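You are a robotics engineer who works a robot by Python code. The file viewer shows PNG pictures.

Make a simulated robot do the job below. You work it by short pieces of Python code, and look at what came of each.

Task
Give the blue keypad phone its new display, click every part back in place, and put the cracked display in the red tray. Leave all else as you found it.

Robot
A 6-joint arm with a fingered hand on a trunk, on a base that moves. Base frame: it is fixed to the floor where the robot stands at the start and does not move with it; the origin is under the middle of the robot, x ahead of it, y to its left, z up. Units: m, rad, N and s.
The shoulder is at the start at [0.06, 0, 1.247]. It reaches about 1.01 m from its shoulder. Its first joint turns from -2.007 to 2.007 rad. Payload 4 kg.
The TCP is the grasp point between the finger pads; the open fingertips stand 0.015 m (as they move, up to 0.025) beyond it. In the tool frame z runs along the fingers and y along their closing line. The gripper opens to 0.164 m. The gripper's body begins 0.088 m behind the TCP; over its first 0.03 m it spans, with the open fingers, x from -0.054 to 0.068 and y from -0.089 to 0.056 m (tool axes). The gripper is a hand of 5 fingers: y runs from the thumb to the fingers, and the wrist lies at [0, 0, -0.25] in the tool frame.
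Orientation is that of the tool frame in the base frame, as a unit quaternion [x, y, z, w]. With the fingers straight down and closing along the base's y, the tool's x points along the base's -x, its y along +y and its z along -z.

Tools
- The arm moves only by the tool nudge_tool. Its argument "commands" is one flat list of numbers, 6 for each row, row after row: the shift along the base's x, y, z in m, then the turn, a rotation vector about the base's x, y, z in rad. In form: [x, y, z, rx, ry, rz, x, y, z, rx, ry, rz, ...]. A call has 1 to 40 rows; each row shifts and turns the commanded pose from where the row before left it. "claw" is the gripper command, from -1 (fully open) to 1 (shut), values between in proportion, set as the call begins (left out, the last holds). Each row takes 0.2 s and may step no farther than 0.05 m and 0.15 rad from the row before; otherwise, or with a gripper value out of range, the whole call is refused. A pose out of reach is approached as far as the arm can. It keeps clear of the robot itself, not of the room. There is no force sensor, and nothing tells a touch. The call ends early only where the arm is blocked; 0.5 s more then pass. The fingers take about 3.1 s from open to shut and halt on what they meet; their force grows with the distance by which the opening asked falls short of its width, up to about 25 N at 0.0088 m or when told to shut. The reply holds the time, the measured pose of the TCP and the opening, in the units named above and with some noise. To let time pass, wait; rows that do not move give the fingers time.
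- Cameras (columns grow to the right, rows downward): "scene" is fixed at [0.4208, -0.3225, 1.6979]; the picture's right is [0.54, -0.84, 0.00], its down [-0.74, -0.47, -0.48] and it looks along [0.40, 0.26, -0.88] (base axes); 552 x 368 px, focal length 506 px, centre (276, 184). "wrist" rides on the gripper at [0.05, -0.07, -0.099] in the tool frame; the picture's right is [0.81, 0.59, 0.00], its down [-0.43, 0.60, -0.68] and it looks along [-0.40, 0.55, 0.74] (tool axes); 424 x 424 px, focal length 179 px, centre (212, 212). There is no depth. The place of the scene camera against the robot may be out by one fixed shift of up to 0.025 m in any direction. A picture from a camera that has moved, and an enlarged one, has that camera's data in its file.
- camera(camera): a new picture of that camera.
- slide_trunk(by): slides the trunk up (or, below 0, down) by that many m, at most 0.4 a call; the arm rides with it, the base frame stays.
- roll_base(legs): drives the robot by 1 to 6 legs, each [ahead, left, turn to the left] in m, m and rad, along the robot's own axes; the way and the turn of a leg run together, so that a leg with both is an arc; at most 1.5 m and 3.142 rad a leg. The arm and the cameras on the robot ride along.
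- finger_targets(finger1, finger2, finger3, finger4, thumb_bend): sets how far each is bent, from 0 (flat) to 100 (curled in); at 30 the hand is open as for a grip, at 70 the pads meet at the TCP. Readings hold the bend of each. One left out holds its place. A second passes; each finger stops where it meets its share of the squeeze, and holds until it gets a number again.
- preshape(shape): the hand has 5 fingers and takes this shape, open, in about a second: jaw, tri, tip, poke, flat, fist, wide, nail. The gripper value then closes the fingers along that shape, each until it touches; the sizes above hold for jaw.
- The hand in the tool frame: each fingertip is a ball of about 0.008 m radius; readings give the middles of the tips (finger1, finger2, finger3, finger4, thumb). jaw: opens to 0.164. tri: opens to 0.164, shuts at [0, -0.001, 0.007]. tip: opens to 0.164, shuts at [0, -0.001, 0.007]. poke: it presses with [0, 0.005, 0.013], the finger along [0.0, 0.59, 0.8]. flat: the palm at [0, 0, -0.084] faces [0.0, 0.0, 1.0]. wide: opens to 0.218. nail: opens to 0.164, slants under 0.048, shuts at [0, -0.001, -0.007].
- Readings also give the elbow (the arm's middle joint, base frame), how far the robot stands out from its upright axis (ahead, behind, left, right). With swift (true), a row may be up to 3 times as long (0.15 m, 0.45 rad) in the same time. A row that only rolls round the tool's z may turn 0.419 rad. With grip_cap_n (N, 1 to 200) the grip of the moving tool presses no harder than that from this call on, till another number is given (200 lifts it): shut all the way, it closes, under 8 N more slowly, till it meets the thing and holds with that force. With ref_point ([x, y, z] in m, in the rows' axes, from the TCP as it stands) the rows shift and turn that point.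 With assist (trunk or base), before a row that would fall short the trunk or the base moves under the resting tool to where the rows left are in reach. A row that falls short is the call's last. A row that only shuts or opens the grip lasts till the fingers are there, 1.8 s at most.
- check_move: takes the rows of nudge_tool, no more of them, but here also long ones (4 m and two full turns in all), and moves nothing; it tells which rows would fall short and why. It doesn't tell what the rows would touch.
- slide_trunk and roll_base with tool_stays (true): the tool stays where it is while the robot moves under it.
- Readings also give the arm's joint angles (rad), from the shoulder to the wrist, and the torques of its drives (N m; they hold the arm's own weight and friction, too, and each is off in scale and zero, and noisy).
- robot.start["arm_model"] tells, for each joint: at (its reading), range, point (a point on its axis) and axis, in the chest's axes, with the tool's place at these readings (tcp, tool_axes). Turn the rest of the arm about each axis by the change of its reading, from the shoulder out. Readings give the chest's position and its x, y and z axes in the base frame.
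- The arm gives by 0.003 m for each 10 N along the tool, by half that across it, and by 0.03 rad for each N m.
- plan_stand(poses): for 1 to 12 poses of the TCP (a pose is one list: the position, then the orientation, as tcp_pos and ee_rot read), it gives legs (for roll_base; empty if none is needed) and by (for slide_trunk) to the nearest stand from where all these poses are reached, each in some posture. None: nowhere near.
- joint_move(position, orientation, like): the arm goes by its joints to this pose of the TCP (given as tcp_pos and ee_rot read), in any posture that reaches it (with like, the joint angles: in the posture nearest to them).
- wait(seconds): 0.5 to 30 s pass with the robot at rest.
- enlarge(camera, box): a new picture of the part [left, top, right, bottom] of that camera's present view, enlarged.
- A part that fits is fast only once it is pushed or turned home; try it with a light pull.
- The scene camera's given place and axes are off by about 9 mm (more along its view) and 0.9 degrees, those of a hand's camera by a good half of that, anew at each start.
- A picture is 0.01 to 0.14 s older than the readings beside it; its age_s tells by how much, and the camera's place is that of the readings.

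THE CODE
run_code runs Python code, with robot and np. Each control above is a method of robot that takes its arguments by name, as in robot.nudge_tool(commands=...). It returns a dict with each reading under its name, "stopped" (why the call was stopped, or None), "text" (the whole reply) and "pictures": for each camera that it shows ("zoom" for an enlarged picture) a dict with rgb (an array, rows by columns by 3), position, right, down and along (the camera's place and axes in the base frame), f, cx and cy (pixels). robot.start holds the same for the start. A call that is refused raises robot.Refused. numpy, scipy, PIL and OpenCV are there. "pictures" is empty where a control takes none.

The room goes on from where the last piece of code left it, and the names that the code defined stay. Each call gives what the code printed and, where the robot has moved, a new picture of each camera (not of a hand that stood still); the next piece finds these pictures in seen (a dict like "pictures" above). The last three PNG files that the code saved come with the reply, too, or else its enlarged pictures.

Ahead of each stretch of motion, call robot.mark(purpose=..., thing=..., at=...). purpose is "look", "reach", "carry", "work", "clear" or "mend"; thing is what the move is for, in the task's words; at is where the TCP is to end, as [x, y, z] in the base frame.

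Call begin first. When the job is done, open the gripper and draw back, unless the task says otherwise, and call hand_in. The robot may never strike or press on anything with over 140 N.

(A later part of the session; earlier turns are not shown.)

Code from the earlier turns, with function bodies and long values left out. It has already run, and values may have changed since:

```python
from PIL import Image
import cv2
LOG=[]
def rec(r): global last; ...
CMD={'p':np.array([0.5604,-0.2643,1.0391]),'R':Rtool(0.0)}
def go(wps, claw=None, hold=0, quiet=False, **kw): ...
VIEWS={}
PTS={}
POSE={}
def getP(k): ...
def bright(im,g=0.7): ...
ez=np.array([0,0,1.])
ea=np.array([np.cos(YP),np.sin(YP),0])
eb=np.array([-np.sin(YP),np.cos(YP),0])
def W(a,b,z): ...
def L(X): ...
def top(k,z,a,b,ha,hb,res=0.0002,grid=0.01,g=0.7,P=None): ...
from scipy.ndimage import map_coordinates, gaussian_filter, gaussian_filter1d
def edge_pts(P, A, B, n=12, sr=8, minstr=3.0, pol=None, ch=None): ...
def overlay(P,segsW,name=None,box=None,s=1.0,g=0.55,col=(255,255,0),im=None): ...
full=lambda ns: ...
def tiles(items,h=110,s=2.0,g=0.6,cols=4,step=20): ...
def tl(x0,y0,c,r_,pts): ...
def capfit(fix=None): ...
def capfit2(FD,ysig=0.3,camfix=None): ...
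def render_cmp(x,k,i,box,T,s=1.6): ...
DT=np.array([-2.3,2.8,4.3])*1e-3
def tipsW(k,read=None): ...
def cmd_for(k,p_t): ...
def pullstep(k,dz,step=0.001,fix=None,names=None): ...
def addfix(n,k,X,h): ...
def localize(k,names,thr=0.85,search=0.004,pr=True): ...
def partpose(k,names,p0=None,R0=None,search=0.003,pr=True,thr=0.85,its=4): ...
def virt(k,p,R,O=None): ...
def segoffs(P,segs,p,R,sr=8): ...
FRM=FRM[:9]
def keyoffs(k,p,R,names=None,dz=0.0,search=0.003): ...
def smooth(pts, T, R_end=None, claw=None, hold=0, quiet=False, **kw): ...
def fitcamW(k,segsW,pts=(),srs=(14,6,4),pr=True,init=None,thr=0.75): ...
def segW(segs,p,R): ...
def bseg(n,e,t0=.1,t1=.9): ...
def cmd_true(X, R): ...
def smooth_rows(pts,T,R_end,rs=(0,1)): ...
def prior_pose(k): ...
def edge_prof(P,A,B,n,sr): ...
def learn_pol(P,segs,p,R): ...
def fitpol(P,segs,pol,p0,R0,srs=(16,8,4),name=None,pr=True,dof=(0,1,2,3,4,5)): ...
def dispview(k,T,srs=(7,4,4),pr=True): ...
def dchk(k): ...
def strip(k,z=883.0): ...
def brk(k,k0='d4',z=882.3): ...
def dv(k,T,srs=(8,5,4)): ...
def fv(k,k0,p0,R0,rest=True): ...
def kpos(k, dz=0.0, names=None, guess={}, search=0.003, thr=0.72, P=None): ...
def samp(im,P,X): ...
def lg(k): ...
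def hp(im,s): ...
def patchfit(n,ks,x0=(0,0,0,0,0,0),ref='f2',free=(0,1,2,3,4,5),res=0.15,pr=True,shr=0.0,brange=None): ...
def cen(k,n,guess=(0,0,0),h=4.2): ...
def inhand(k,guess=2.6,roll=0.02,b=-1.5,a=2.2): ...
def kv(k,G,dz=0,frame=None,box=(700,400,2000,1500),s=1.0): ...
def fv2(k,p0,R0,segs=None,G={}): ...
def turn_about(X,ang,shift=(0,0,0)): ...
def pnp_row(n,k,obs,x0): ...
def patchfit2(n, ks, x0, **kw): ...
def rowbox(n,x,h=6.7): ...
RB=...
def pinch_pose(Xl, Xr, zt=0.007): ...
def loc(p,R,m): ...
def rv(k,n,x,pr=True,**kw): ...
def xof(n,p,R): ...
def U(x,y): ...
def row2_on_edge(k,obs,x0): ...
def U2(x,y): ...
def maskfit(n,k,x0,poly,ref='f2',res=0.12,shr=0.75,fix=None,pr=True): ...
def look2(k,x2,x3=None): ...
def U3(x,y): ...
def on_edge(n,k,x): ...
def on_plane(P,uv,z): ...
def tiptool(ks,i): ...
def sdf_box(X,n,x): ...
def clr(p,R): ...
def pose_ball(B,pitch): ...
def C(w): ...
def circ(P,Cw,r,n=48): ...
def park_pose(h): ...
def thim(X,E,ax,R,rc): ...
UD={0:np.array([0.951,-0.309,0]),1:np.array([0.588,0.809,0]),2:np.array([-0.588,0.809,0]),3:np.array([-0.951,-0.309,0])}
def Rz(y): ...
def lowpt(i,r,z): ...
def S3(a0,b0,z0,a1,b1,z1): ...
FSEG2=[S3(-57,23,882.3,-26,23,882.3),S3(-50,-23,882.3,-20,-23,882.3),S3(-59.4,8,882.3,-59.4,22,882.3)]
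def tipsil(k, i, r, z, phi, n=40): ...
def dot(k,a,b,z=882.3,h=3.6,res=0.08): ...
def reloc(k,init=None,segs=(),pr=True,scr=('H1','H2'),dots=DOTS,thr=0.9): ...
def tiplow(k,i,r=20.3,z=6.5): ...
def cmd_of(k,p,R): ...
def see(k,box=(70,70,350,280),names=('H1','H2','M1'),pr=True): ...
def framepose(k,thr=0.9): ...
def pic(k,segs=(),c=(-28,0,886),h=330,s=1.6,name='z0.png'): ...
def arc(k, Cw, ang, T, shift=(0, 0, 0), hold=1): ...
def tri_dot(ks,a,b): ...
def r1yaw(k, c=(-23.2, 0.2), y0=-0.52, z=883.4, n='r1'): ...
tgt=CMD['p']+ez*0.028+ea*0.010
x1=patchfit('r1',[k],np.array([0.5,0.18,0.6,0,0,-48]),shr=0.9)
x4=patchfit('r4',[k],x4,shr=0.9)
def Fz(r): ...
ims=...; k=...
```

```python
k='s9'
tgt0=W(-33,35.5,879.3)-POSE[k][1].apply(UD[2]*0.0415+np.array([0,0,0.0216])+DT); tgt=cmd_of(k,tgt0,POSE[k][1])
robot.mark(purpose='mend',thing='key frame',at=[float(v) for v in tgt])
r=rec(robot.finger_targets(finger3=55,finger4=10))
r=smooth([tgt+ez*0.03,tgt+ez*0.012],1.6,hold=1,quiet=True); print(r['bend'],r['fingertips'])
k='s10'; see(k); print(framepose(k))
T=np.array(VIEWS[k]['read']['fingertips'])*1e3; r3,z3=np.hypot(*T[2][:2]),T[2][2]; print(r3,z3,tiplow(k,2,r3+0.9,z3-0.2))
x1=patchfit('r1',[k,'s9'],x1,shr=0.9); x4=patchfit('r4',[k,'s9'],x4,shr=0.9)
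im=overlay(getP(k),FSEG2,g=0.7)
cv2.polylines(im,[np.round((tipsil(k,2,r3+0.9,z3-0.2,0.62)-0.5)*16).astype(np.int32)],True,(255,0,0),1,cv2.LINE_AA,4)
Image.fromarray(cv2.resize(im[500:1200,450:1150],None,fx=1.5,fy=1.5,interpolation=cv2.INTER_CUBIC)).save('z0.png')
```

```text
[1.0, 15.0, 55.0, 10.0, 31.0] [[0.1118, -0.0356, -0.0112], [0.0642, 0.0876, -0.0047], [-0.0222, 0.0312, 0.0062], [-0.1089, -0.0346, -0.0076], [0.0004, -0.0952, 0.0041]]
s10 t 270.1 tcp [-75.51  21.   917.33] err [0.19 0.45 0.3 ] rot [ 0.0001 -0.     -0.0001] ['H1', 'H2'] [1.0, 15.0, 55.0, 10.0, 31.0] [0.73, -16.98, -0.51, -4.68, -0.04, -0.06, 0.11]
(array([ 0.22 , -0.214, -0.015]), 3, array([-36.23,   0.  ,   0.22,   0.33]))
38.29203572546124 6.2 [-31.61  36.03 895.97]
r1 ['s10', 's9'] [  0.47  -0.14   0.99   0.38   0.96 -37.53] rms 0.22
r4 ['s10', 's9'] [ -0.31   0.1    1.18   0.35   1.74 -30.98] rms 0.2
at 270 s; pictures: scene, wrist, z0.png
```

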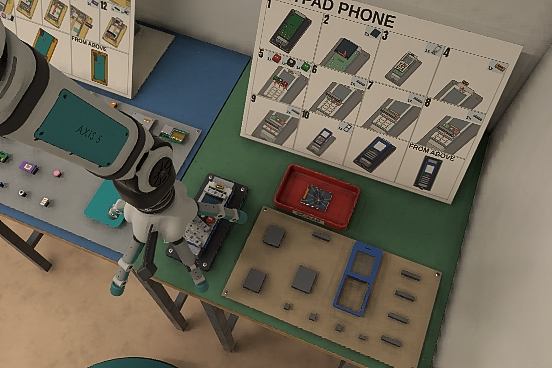

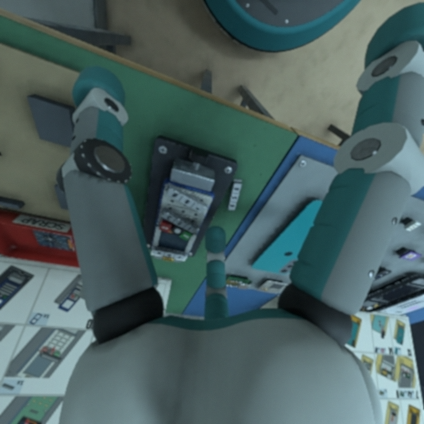

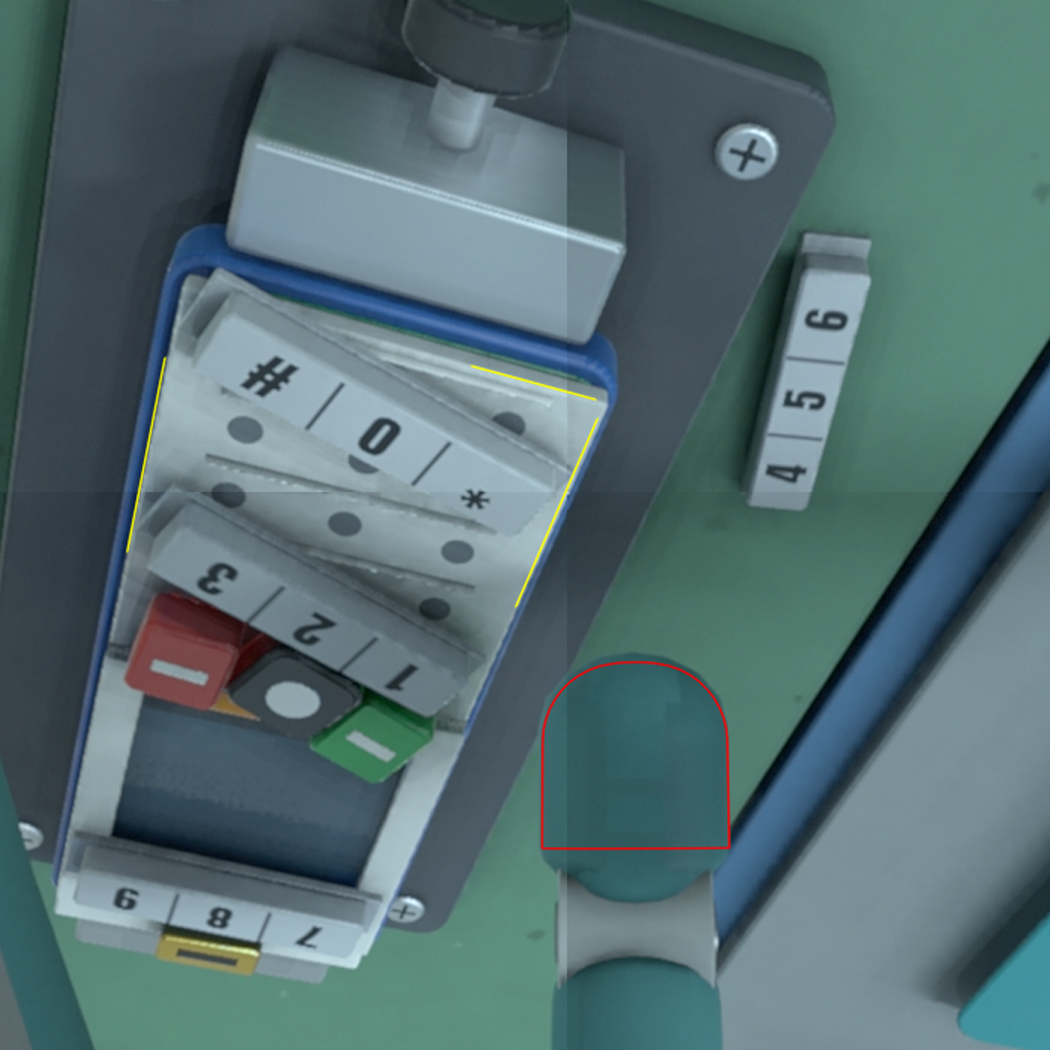

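```python
XK={}
for n,x0_ in (('red',[0,0,1.1,0,0,-9.]),('black',[0.5,0,1.1,0,0,-55.]),('green',[6.5,-3,0.5,0,0,-40.])):
    XK[n]=patchfit(n,['s9','s10'],np.array(x0_),shr=0.9,free=(0,1,2,5))
    XK[n]=patchfit(n,['s9','s10'],XK[n],shr=0.9,free=(0,1,2,3,4,5))
x3=patchfit('r3',['s10'],np.array([81.5,0,2.7,0,0,-3.5]),shr=0.9,free=(0,1,5))
xe=patchfit('ear',['s10'],np.array([0,0,1.1,0,0,0]),shr=0.5,free=(0,1,5))
for ab in [(-32.9,13.6),(-32.9,0),(-42.9,-13.6)]: print(ab,tri_dot(['s9','s10'],*ab))
ims=[top(k,882.3,-27,0,16,26,res=0.00004,grid=0.005,g=0.8) for k in ('s10',)]
Image.fromarray(np.vstack(ims)).save('z0.png')
```

```text
red ['s9', 's10'] [  0.24   0.2    1.13   0.     0.   -10.85] rms 0.28
red ['s9', 's10'] [  0.31   0.21   1.06   0.62  -8.04 -10.12] rms 0.24
black ['s9', 's10'] [  0.54  -0.18   1.29   0.     0.   -46.16] rms 0.28
black ['s9', 's10'] [  0.66  -0.16   1.16   1.21  -2.85 -45.13] rms 0.27
green ['s9', 's10'] [  7.53  -2.84  -0.02   0.     0.   -44.66] rms 0.27
green ['s9', 's10'] [  7.6   -2.82  -0.08  -2.51 -15.08 -43.65] rms 0.21
r3 ['s10'] [80.07 -0.72  2.7   0.    0.   -2.67] rms 0.39
ear ['s10'] [ 0.2  -0.18  1.1   0.    0.   -0.47] rms 0.21
(-32.9, 13.6) (array([-32.45,  13.86, 882.2 ]), np.float64(0.1))
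(-32.9, 0) (array([-32.62,   0.26, 882.34]), np.float64(0.06))
(-42.9, -13.6) (array([-42.79, -13.18, 882.12]), np.float64(0.17))
at 270 s; pictures: z0.png
```

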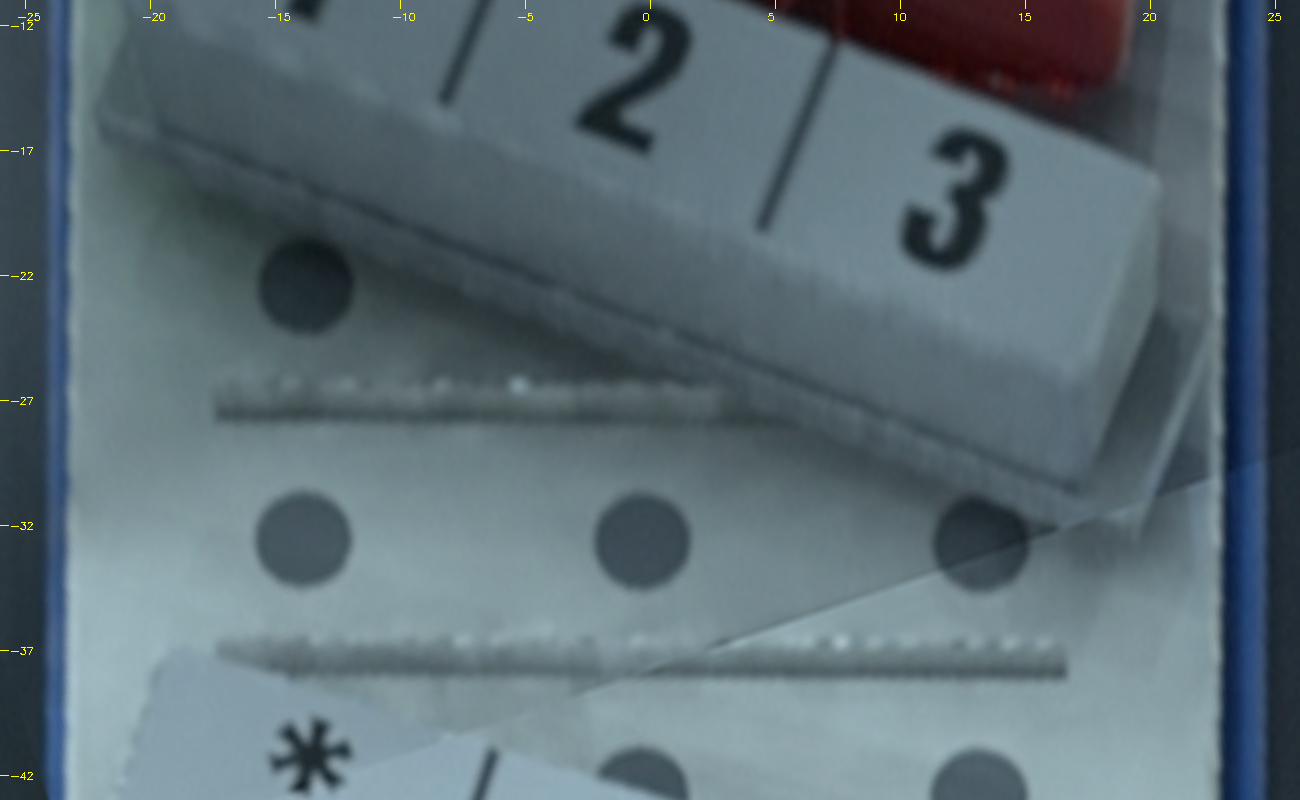

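```python
def tipmodel(i,r,z,phi):
    # points of the thimble's surface in the tool frame (m, with DT)
    ax=-UD[i]*np.sin(phi)+np.array([0,0,np.cos(phi)]); u=np.cross(ax,[0,0,1]); u/=np.linalg.norm(u); v=np.cross(ax,u)
    c=UD[i]*(r+3.7)+np.array([0,0,z+10.8-8.4]); E=c+ax*8.4-(UD[i]*np.cos(phi)+np.array([0,0,np.sin(phi)]))*1.75
    return E,ax
def fing_px(k,box=(780,900,1000,1100)):
    im=VIEWS[k]['rgb'][box[1]:box[3],box[0]:box[2]].astype(float); return im
k='s10'; lp3=lowpt(2,38.8,6.4)
def at(k,lp,a,b,z,R=None):
    R=R or POSE[k][1]; return cmd_of(k,W(a,b,z)-R.apply(lp),R)
t1=at(k,lp3,-56.5,34.0,879.3); t2=at(k,lp3,-56.5,29.2,879.3)
robot.mark(purpose='mend',thing='key frame',at=[float(v) for v in t2])
smooth([t1+ez*0.008+ea*0.004,t1],1.4,quiet=True)
k='s11'; see(k); print(framepose(k),L(POSE[k][0]+POSE[k][1].apply(lp3)))
t2=at(k,lp3,-56.5,29.2,879.3)
smooth([t2],1.0,hold=1,quiet=True)
k='s12'; see(k); print(framepose(k),L(POSE[k][0]+POSE[k][1].apply(lp3)),VIEWS[k]['read']['fingertips'][2])
ims=[bright(getP(k)['rgb'],0.7)[650:1200,500:1050] for k in ('s11','s12')]
Image.fromarray(cv2.resize(np.hstack(ims),None,fx=1.45,fy=1.45,interpolation=cv2.INTER_CUBIC)).save('z0.png')
```

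```text
s11 t 271.8 tcp [-100.62   18.92  900.53] err [0.52 0.23 0.61] rot [ 0.0001 -0.0001 -0.0001] ['H1', 'H2'] [1.0, 15.0, 55.0, 10.0, 31.0] [0.52, -16.64, -0.71, -3.96, -0.03, -0.01, 0.09]
(array([ 0.083,  0.205, -0.005]), 3, array([-36.23,   0.  ,   0.08,   0.37])) [-57.1   33.81 878.78]
s12 t 273.1 tcp [-99.86  14.6  901.4 ] err [-0.38  0.12  0.17] rot [-0.0003  0.      0.0005] ['H1', 'H2'] [1.0, 15.0, 55.0, 10.0, 31.0] [0.17, -16.53, -0.59, -3.93, -0.18, 0.03, 0.2]
(array([ 0.157,  0.076, -0.007]), 3, array([-36.23,   0.  ,   0.16,   0.33])) [-56.29  29.53 879.77] [-0.0222, 0.0312, 0.0062]
at 273 s; pictures: scene, wrist, z0.png
```

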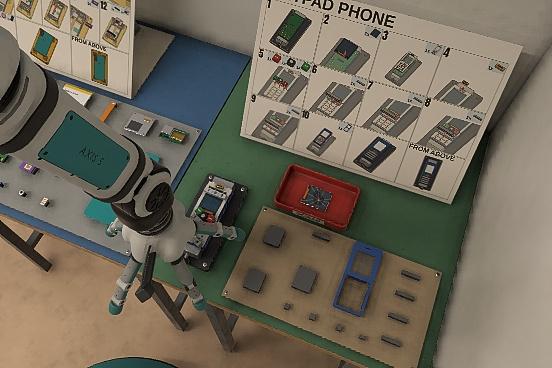

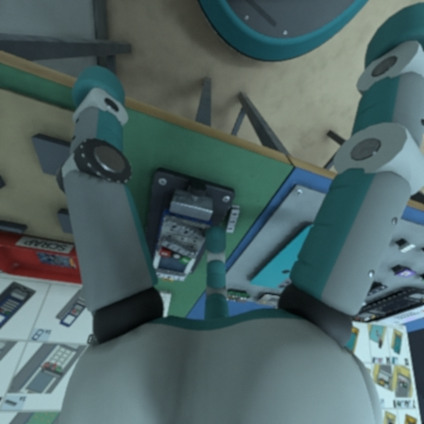

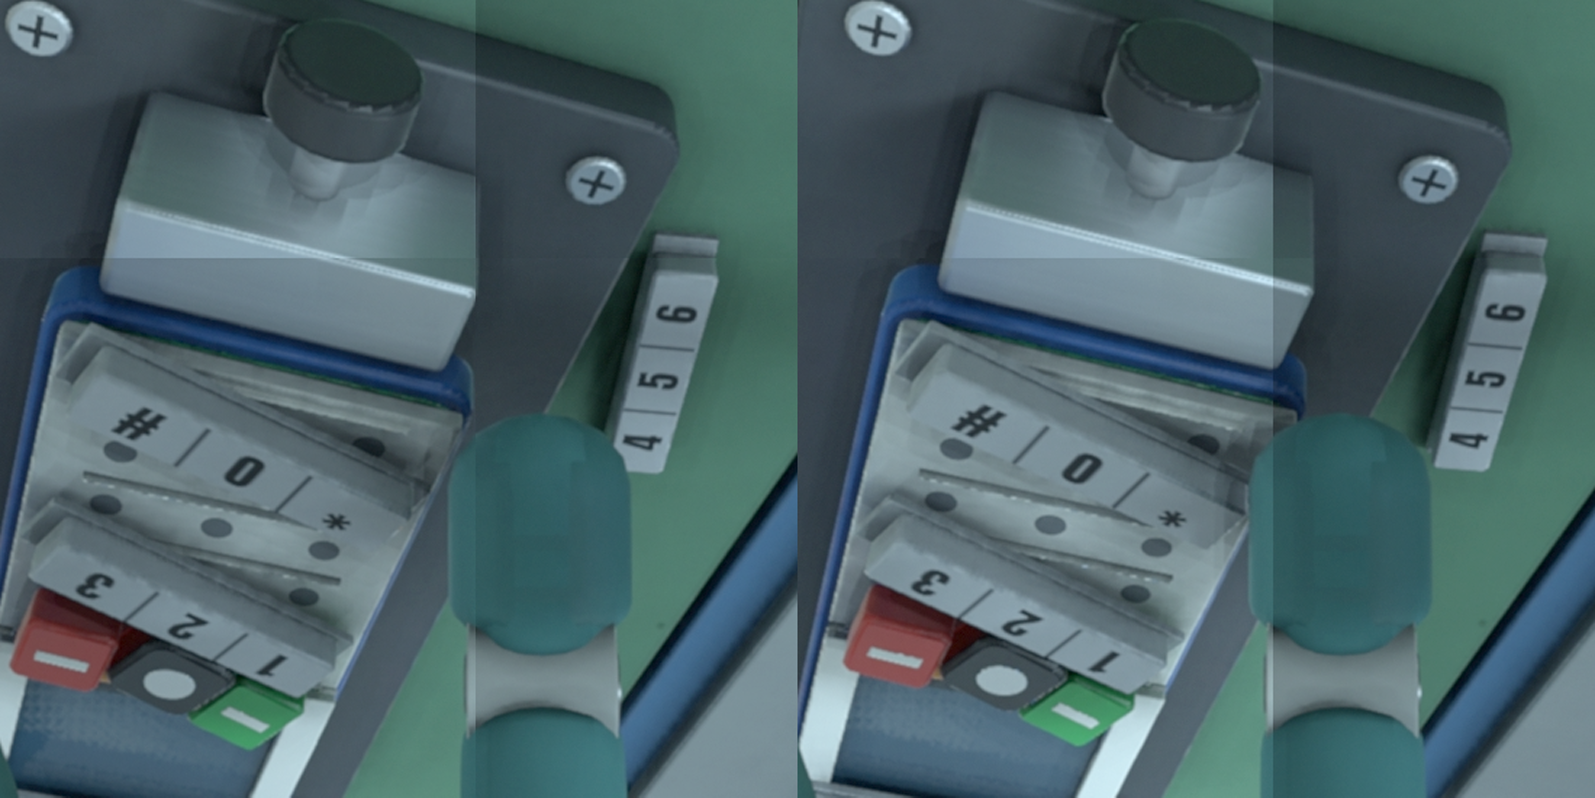

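```python
def fsil(k):
    # left/right outline and top of finger 3 in the picture
    im=VIEWS[k]['rgb'].astype(float); P=VIEWS[k]; ox=P['cx']-852; oy=P['cy']-852
    t=(im[...,1]+im[...,2])/2-im[...,0]; t/= (im.mean(2)+10)
    y=int(1040+oy); row=t[y-8:y+8].mean(0); g=np.gradient(gaussian_filter1d(row,1.2)); a=int(770+ox); 
    l=a+np.argmax(g[a:a+90]); lum=np.gradient(gaussian_filter1d(np.log(im[y-8:y+8,:,0].mean(0)),1.2)); b=int(900+ox); r_=b+np.argmax(lum[b:b+90])
    return l-ox,r_-ox
tgt=CMD['p']-eb*0.0013-ez*0.0003
robot.mark(purpose='mend',thing='key frame',at=[float(v) for v in tgt])
smooth([tgt],0.6,hold=1,quiet=True)
k='s13'; see(k); print(framepose(k),L(POSE[k][0]+POSE[k][1].apply(lp3)),VIEWS[k]['read']['fingertips'][2])
print([fsil(k) for k in ('s10','s11','s12','s13')])
ims=[top(k,882.3,-52,0,10,28,res=0.00004,grid=0.002,g=0.8) for k in ('s11','s12','s13')]
Image.fromarray(np.vstack(ims)).save('z0.png')
```

```text
s13 t 274.4 tcp [-100.31   13.7   901.02] err [-0.31 -0.35  0.19] rot [-0.0004  0.      0.0005] ['H1', 'H2'] [1.0, 15.0, 55.0, 10.0, 31.0] [1.29, -17.57, -0.59, -4.97, -0.14, -0.54, 0.26]
(array([ 0.136,  0.033, -0.006]), 3, array([-36.23,   0.  ,   0.14,   0.27])) [-56.8   28.73 879.32] [-0.0211, 0.0315, 0.007]
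[(np.float64(811.0), np.float64(953.0)), (np.float64(811.0), np.float64(935.0)), (np.float64(812.0), np.float64(936.0)), (np.float64(814.0), np.float64(938.0))]
at 274 s; pictures: scene, wrist, z0.png
```

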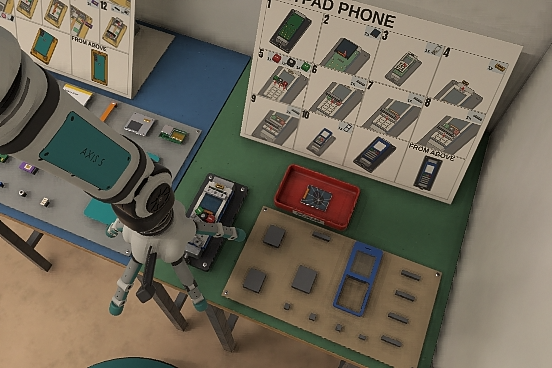

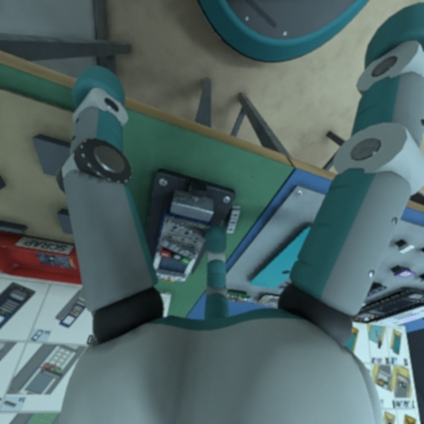

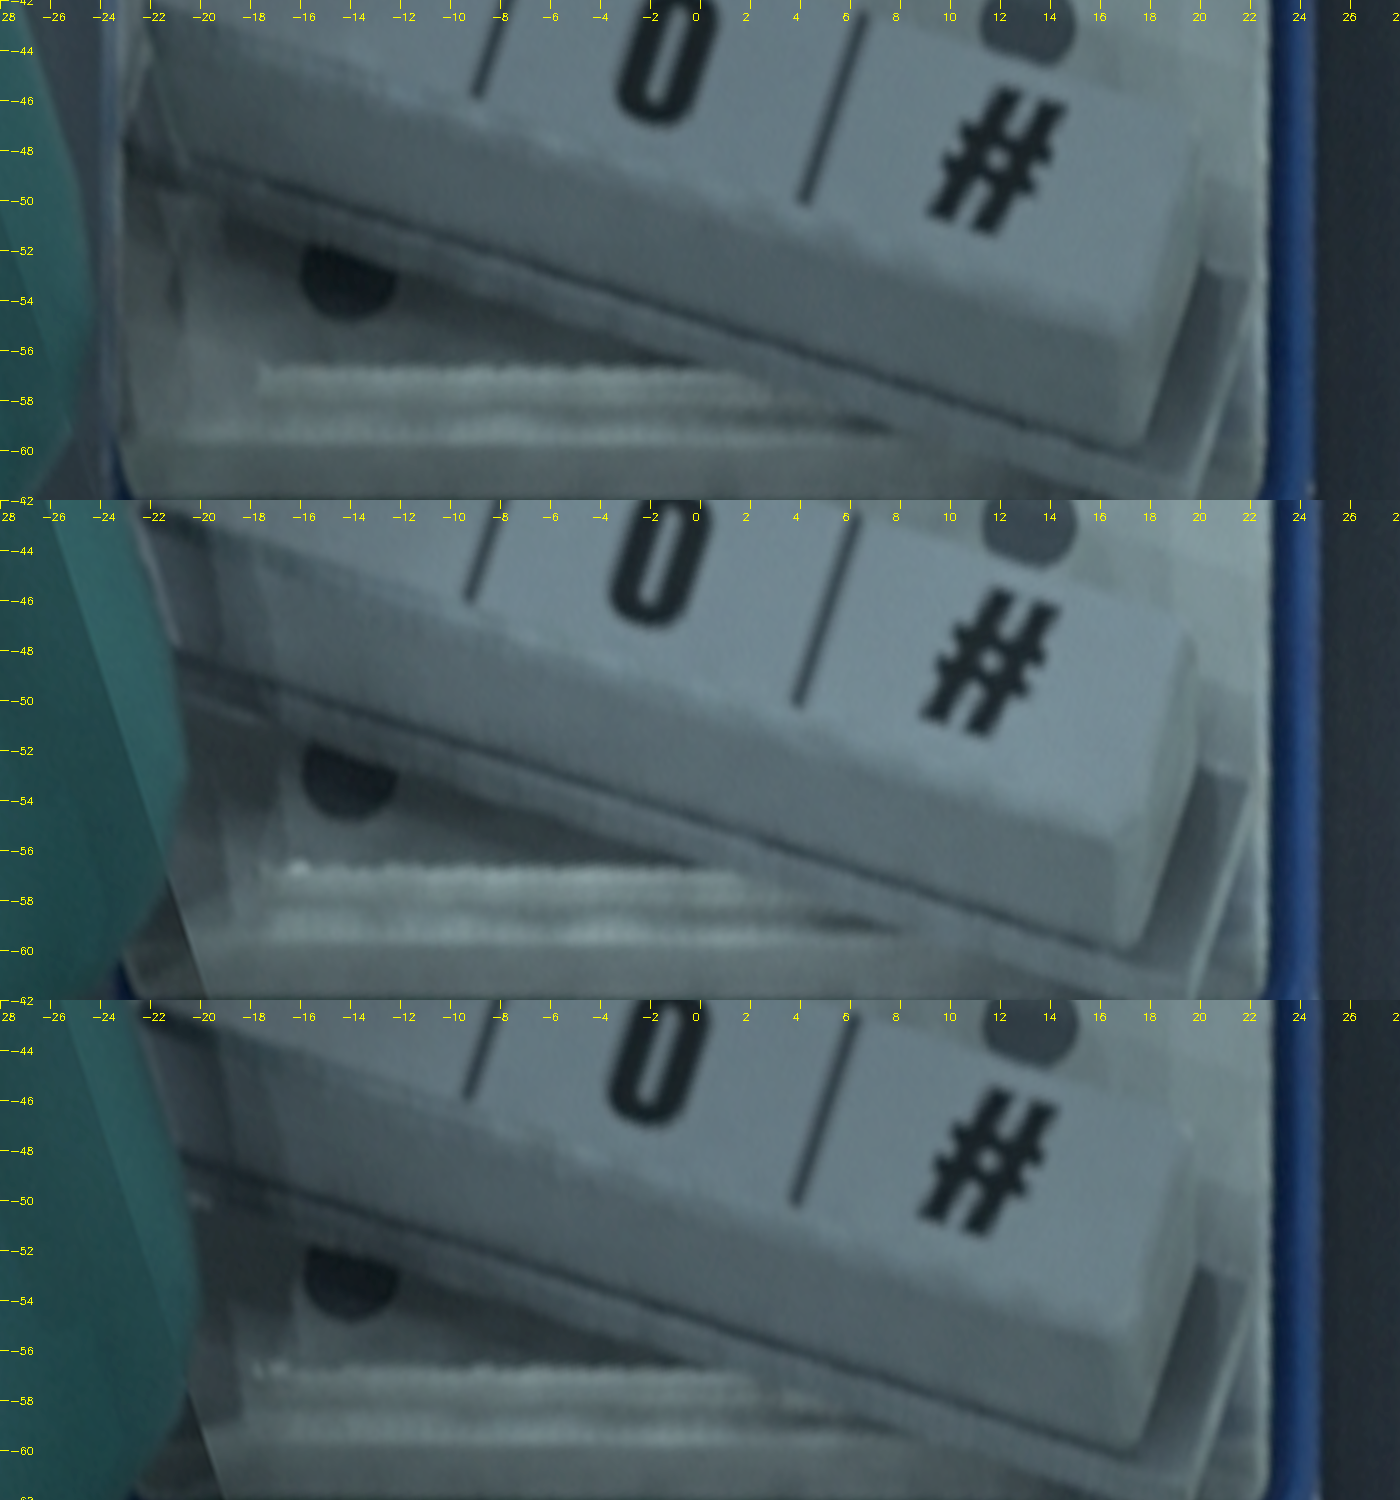

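```python
k='s13'; lp1=lowpt(0,38.8,6.4)
up=CMD['p']+eb*0.004+ez*0.032
tgt=at('s11',lp1,-43.0,-9.5,894.0)
robot.mark(purpose='mend',thing='key row 1-2-3',at=[float(v) for v in tgt])
smooth([CMD['p']+eb*0.003+ez*0.004,up],1.0,quiet=True)
rec(robot.finger_targets(finger1=55,finger3=10))
r=smooth([(up+tgt)/2+ez*0.012,tgt+ez*0.008,tgt],2.6,hold=1,quiet=True); print(r['bend'],r['fingertips'])
k='s14'; see(k,names=('H1','H2','M1','H3')); print(framepose(k))
T=np.array(VIEWS[k]['read']['fingertips'])*1e3; r1_,z1_=np.hypot(*T[0][:2]),T[0][2]; print(r1_,z1_,tiplow(k,0,r1_+0.9,z1_))
im=overlay(getP(k),segW(RB,*rowbox('r1',x1))+segW(RB,*rowbox('r4',x4)),g=0.7)
cv2.polylines(im,[np.round((tipsil(k,0,r1_+0.9,z1_,0.62)-0.5)*16).astype(np.int32)],True,(255,0,0),1,cv2.LINE_AA,4)
Image.fromarray(cv2.resize(im[100:1100,550:1550],None,fx=1.1,fy=1.1,interpolation=cv2.INTER_CUBIC)).save('z0.png')
```

```text
[55.0, 15.0, 10.0, 10.0, 15.0] [[0.037, -0.012, 0.0058], [0.0642, 0.0876, -0.0047], [-0.0666, 0.0935, -0.0091], [-0.1089, -0.0346, -0.0076], [0.0, -0.097, 0.0039]]
s14 t 280.0 tcp [ -5.05 -21.99 915.83] err [0.19 0.55 0.04] rot [0.0004 0.0003 0.0015] ['H1', 'H2', 'H3'] [55.0, 15.0, 10.0, 10.0, 15.0] [-0.02, -20.67, -0.53, -5.55, -0.15, -0.03, 0.15]
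[[-42.9        -13.6          0.22614867  -0.48928983]]
38.897300677553446 5.8 [-43.29  -8.53 895.03]
at 280 s; pictures: scene, wrist, z0.png
```

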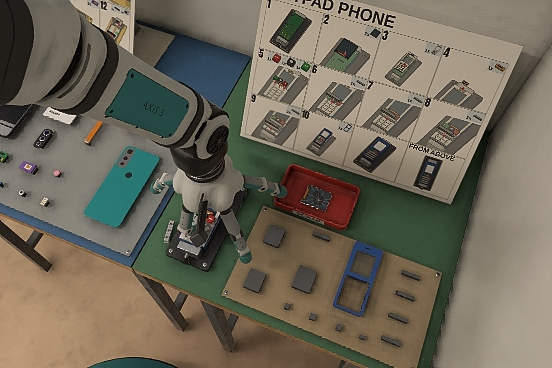

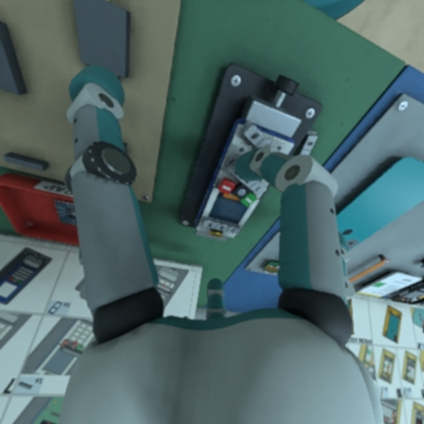

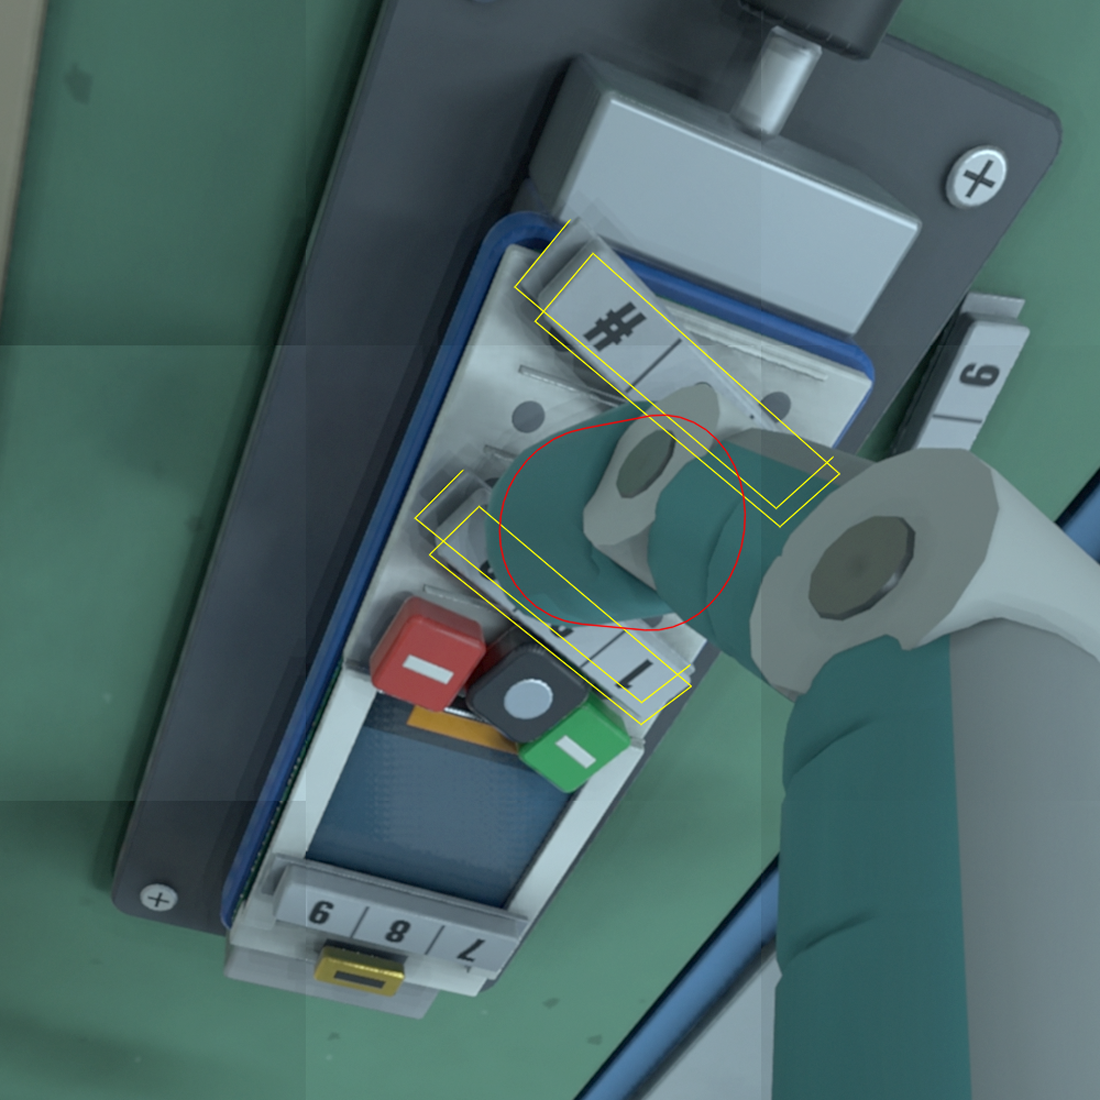

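```python
k='s14'
print(L(PTS['H3']))
localize(k,['H1','H2'],thr=0.68); print(framepose(k))
x4n=patchfit('r4',[k],x4+np.array([0,0,0,0,0,-8]),shr=0.9,brange=(-18.5,-4),free=(0,1,5))
x1n=patchfit('r1',[k],x1,shr=0.9,brange=(4,18),free=(0,1,5))
for n in ('red','black','green'): patchfit(n,[k],XK[n],shr=0.9,free=(0,1,5)); print('   was',np.round(XK[n],2))
patchfit('r3',[k],x3,shr=0.9,free=(0,1,5)); print('   was',np.round(x3,2)); patchfit('ear',[k],xe,shr=0.5,free=(0,1,5)); print('   was',np.round(xe,2))
ims=[top(k,882.3,-52,0,12,28,res=0.00004,grid=0.002,g=0.8) for k in ('s9','s14')]
Image.fromarray(np.vstack(ims)).save('z0.png')
```

```text
[ 79.34 -33.06 856.44]
s14 H1:0.95 H2:0.95
s14 tcp [ -5.09 -22.12 916.06] -cmd [-2.29  2.72  0.56] rot [-0.0038  0.0024 -0.6073] res {'H1': [-0.0, 0.1], 'H2': [0.1, -0.1]}
[[-42.9        -13.6          0.27641273  -0.52208975]]
r4 ['s14'] [  0.25  -0.13   1.18   0.35   1.74 -36.91] rms 0.17
r1 ['s14'] [ -0.02   0.22   0.99   0.38   0.96 -37.34] rms 0.14
red ['s14'] [  0.27  -0.13   1.06   0.62  -8.04 -11.38] rms 0.18
   was [  0.31   0.21   1.06   0.62  -8.04 -10.12]
black ['s14'] [  0.22   0.21   1.16   1.21  -2.85 -37.31] rms 0.13
   was [  0.66  -0.16   1.16   1.21  -2.85 -45.13]
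green ['s14'] [  7.17  -2.88  -0.08  -2.51 -15.08 -39.95] rms 0.07
   was [  7.6   -2.82  -0.08  -2.51 -15.08 -43.65]
r3 ['s14'] [80.27 -0.32  2.7   0.    0.   -0.94] rms 0.23
   was [80.07 -0.72  2.7   0.    0.   -2.67]
ear ['s14'] [ 0.61  0.01  1.1   0.    0.   -0.38] rms 0.13
   was [ 0.2  -0.18  1.1   0.    0.   -0.47]
at 280 s; pictures: z0.png
```

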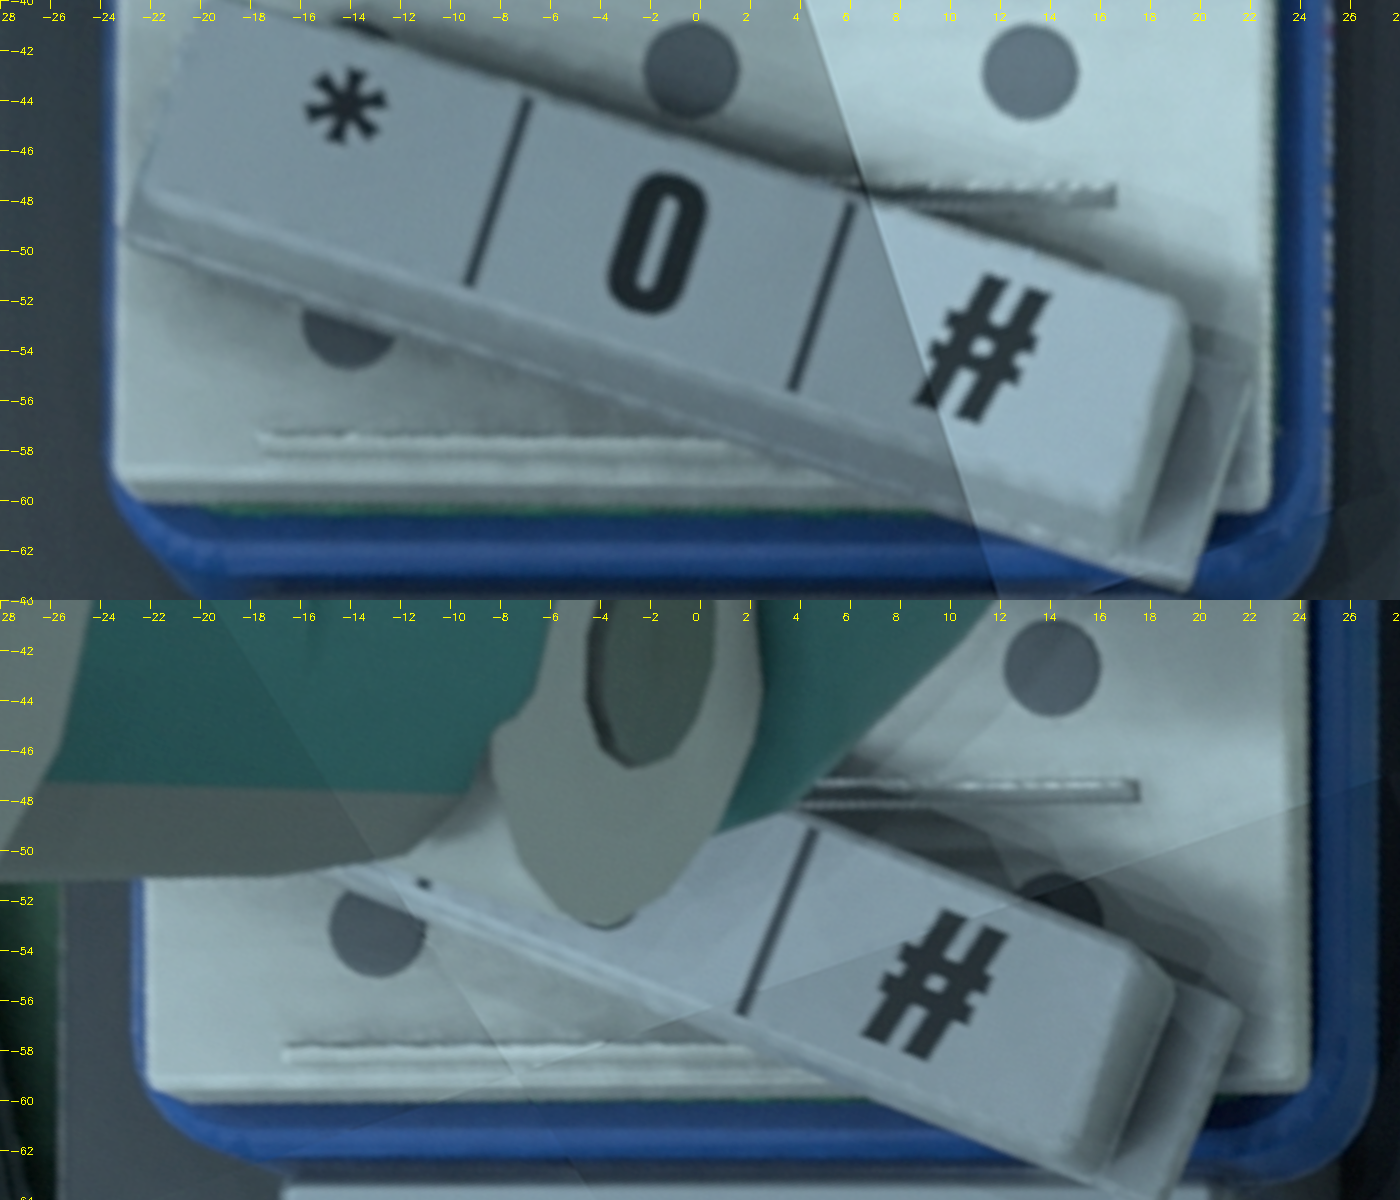

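```python
def bpos(k,a0,a1,b,z,sr=9):
    P=getP(k); E=edge_pts(P,W(a0,b,z),W(a1,b,z),n=8,sr=sr,minstr=1.0); Q=np.array([on_plane(P,e[1],z) for e in E])
    return (round(float(np.median(Q[:,1]-b)),2),round(float(np.std(Q[:,1])),2)) if len(E) else None
for k in ('r1','r2','r3','r9','s7','s9','s10','s14'):
    print(k,'near L',bpos(k,-58,-54,23,882.3),'mid L',bpos(k,-42,-28,23,882.3),'rail L',bpos(k,0,10,22.8,885),bpos(k,18,28,22.8,885),'inner R',bpos(k,2,12,-17.8,885),bpos(k,18,28,-17.8,885),'far L',bpos(k,53,58,23,882.3))
ims=[top(k,885,28,0,36,28,res=0.00008,grid=0.005,g=0.8) for k in ('s10','s14')]
Image.fromarray(np.hstack(ims)).save('z0.png')
```

```text
r1 near L (-0.63, 0.23) mid L (-0.47, 0.09) rail L (1.15, 0.08) (1.59, 0.07) inner R (0.98, 0.03) (0.85, 0.64) far L (0.38, 0.5)
r2 near L (-0.95, 0.62) mid L (-0.92, 0.85) rail L (1.53, 0.1) None inner R None (-0.06, 0.67) far L (-0.39, 0.06)
r3 near L (1.22, 0.66) mid L (1.47, 1.07) rail L (1.13, 0.06) (1.56, 0.07) inner R (0.71, 0.06) (0.92, 0.9) far L (-1.43, 1.16)
r9 near L (-0.49, 0.02) mid L (1.03, 0.49) rail L (-0.06, 0.02) (0.09, 0.02) inner R (-0.99, 1.09) None far L None
s7 near L (0.49, 0.0) mid L (0.39, 0.04) rail L (0.25, 0.46) (0.65, 0.48) inner R (-0.34, 0.58) (-1.1, 0.16) far L (-0.21, 0.28)
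s9 near L (0.53, 0.01) mid L (0.36, 0.03) rail L (0.24, 0.04) (-0.72, 0.99) inner R (0.12, 0.55) (0.94, 1.16) far L (-0.58, 0.37)
s10 near L (0.53, 0.01) mid L (0.36, 0.05) rail L (0.35, 0.03) (0.23, 0.03) inner R (0.25, 0.03) (0.19, 0.02) far L (-0.25, 0.27)
s14 near L (-0.81, 0.01) mid L (1.33, 0.82) rail L (-0.03, 0.03) (0.16, 0.02) inner R (0.01, 0.02) (0.17, 0.03) far L (0.39, 0.02)
at 280 s; pictures: z0.png
```

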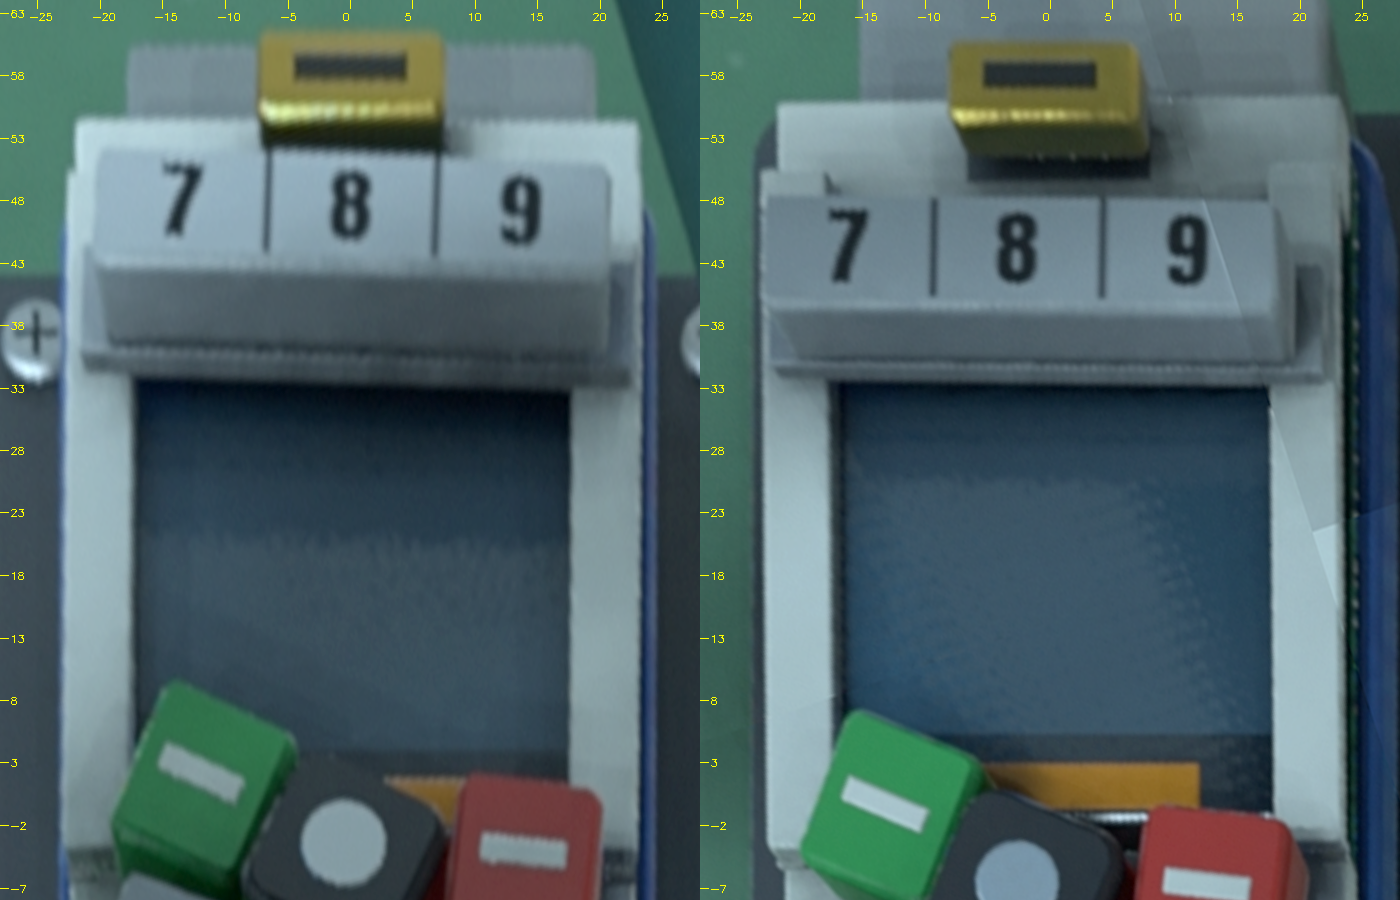

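```python
k='s14'; lp1=lowpt(0,39.3,6.0)
tA=at(k,lp1,-43.9,-11.0,884.3); tB=at(k,lp1,-38.6,-13.7,884.1)
robot.mark(purpose='mend',thing='key row 1-2-3',at=[float(v) for v in tB])
go([(tA+ez*0.005,None,0.0025),(tA,None,0.0015),(tB,None,0.0008)],hold=1,quiet=True)
k='s15'; see(k); print(framepose(k),L(POSE[k][0]+POSE[k][1].apply(lp1)),VIEWS[k]['read']['fingertips'][0])
Image.fromarray(top(k,890.1,-28,0,34,28,res=0.00006,grid=0.005,g=0.8)).save('z0.png')
```

```text
s15 t 283.3 tcp [ -1.73 -27.26 904.74] err [ 0.23 -0.19  0.7 ] rot [0.0001 0.0001 0.0005] ['H1', 'H2'] [55.0, 15.0, 10.0, 10.0, 15.0] [0.18, -20.52, -0.59, -5.65, -0.14, -0.03, 0.13]
[] [-39.43 -13.89 883.65] [0.037, -0.012, 0.0058]
at 283 s; pictures: scene, wrist, z0.png
```

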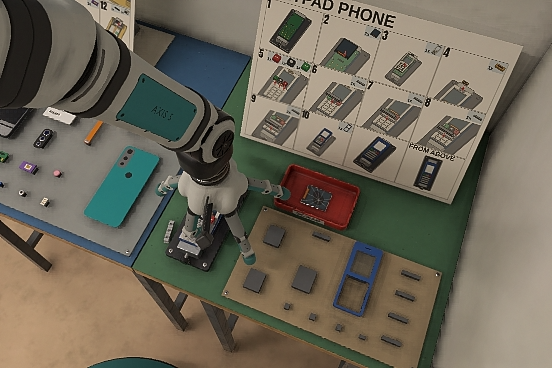

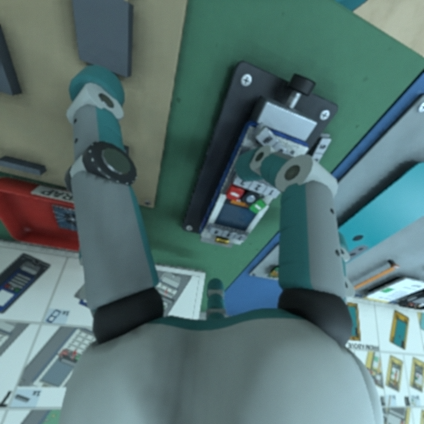

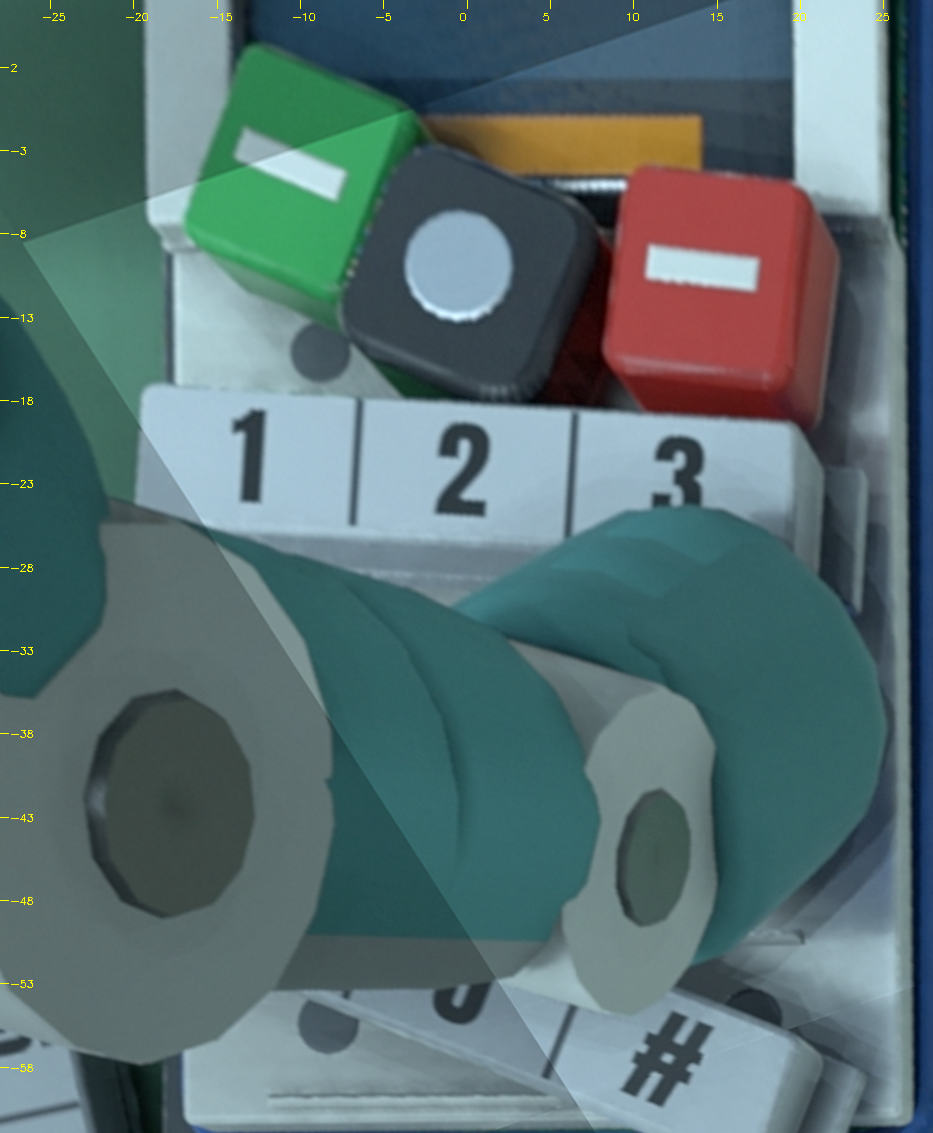

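```python
k='s15'
x1=patchfit('r1',[k],np.array([0.4,0.2,1.0,0,0,-6.]),shr=0.9,brange=(-8,18),free=(0,1,5)); print(bpos(k,-58,-54,23,882.3),bpos(k,0,10,22.8,885))
d=(0.008-x1[5]*0.01)*15.0; print('push',d)
tgt=CMD['p']+ea*d*1e-3
robot.mark(purpose='mend',thing='key row 1-2-3',at=[float(v) for v in tgt])
go([(tgt,None,0.0004)],hold=1,quiet=True)
k='s16'; see(k); print(L(POSE[k][0]+POSE[k][1].apply(lp1)))
x1=patchfit('r1',[k],x1+np.array([0,0,0,0,0,5.]),shr=0.9,brange=(-8,18),free=(0,1,5)); print(bpos(k,-58,-54,23,882.3),bpos(k,0,10,22.8,885))
for n in ('red','black','green'): XK[n]=patchfit(n,[k],XK[n],shr=0.9,free=(0,1,5))
Image.fromarray(top(k,890.1,-15,0,20,28,res=0.00005,grid=0.005,g=0.8)).save('z0.png')
```

```text
r1 ['s15'] [ 0.59  0.27  1.    0.    0.   -6.01] rms 0.16
(-0.78, 0.02) (-0.01, 0.03)
push 1.021285161660119
s16 t 284.2 tcp [ -0.33 -27.73 904.91] err [-0.06 -0.45  0.22] rot [-0.      0.      0.0005] ['H1', 'H2'] [55.0, 15.0, 10.0, 10.0, 15.0] [-0.16, -20.91, -0.36, -5.4, -0.12, -0.02, 0.11]
[-38.03 -14.36 883.82]
r1 ['s16'] [0.59 0.23 1.   0.   0.   1.38] rms 0.42
(-0.76, 0.02) (-0.01, 0.03)
red ['s16'] [  0.21  -0.11   1.06   0.62  -8.04 -11.35] rms 0.19
black ['s16'] [  0.18   0.26   1.16   1.21  -2.85 -26.95] rms 0.13
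green ['s16'] [  7.14  -2.84  -0.08  -2.51 -15.08 -39.79] rms 0.26
at 284 s; pictures: scene, wrist, z0.png
```

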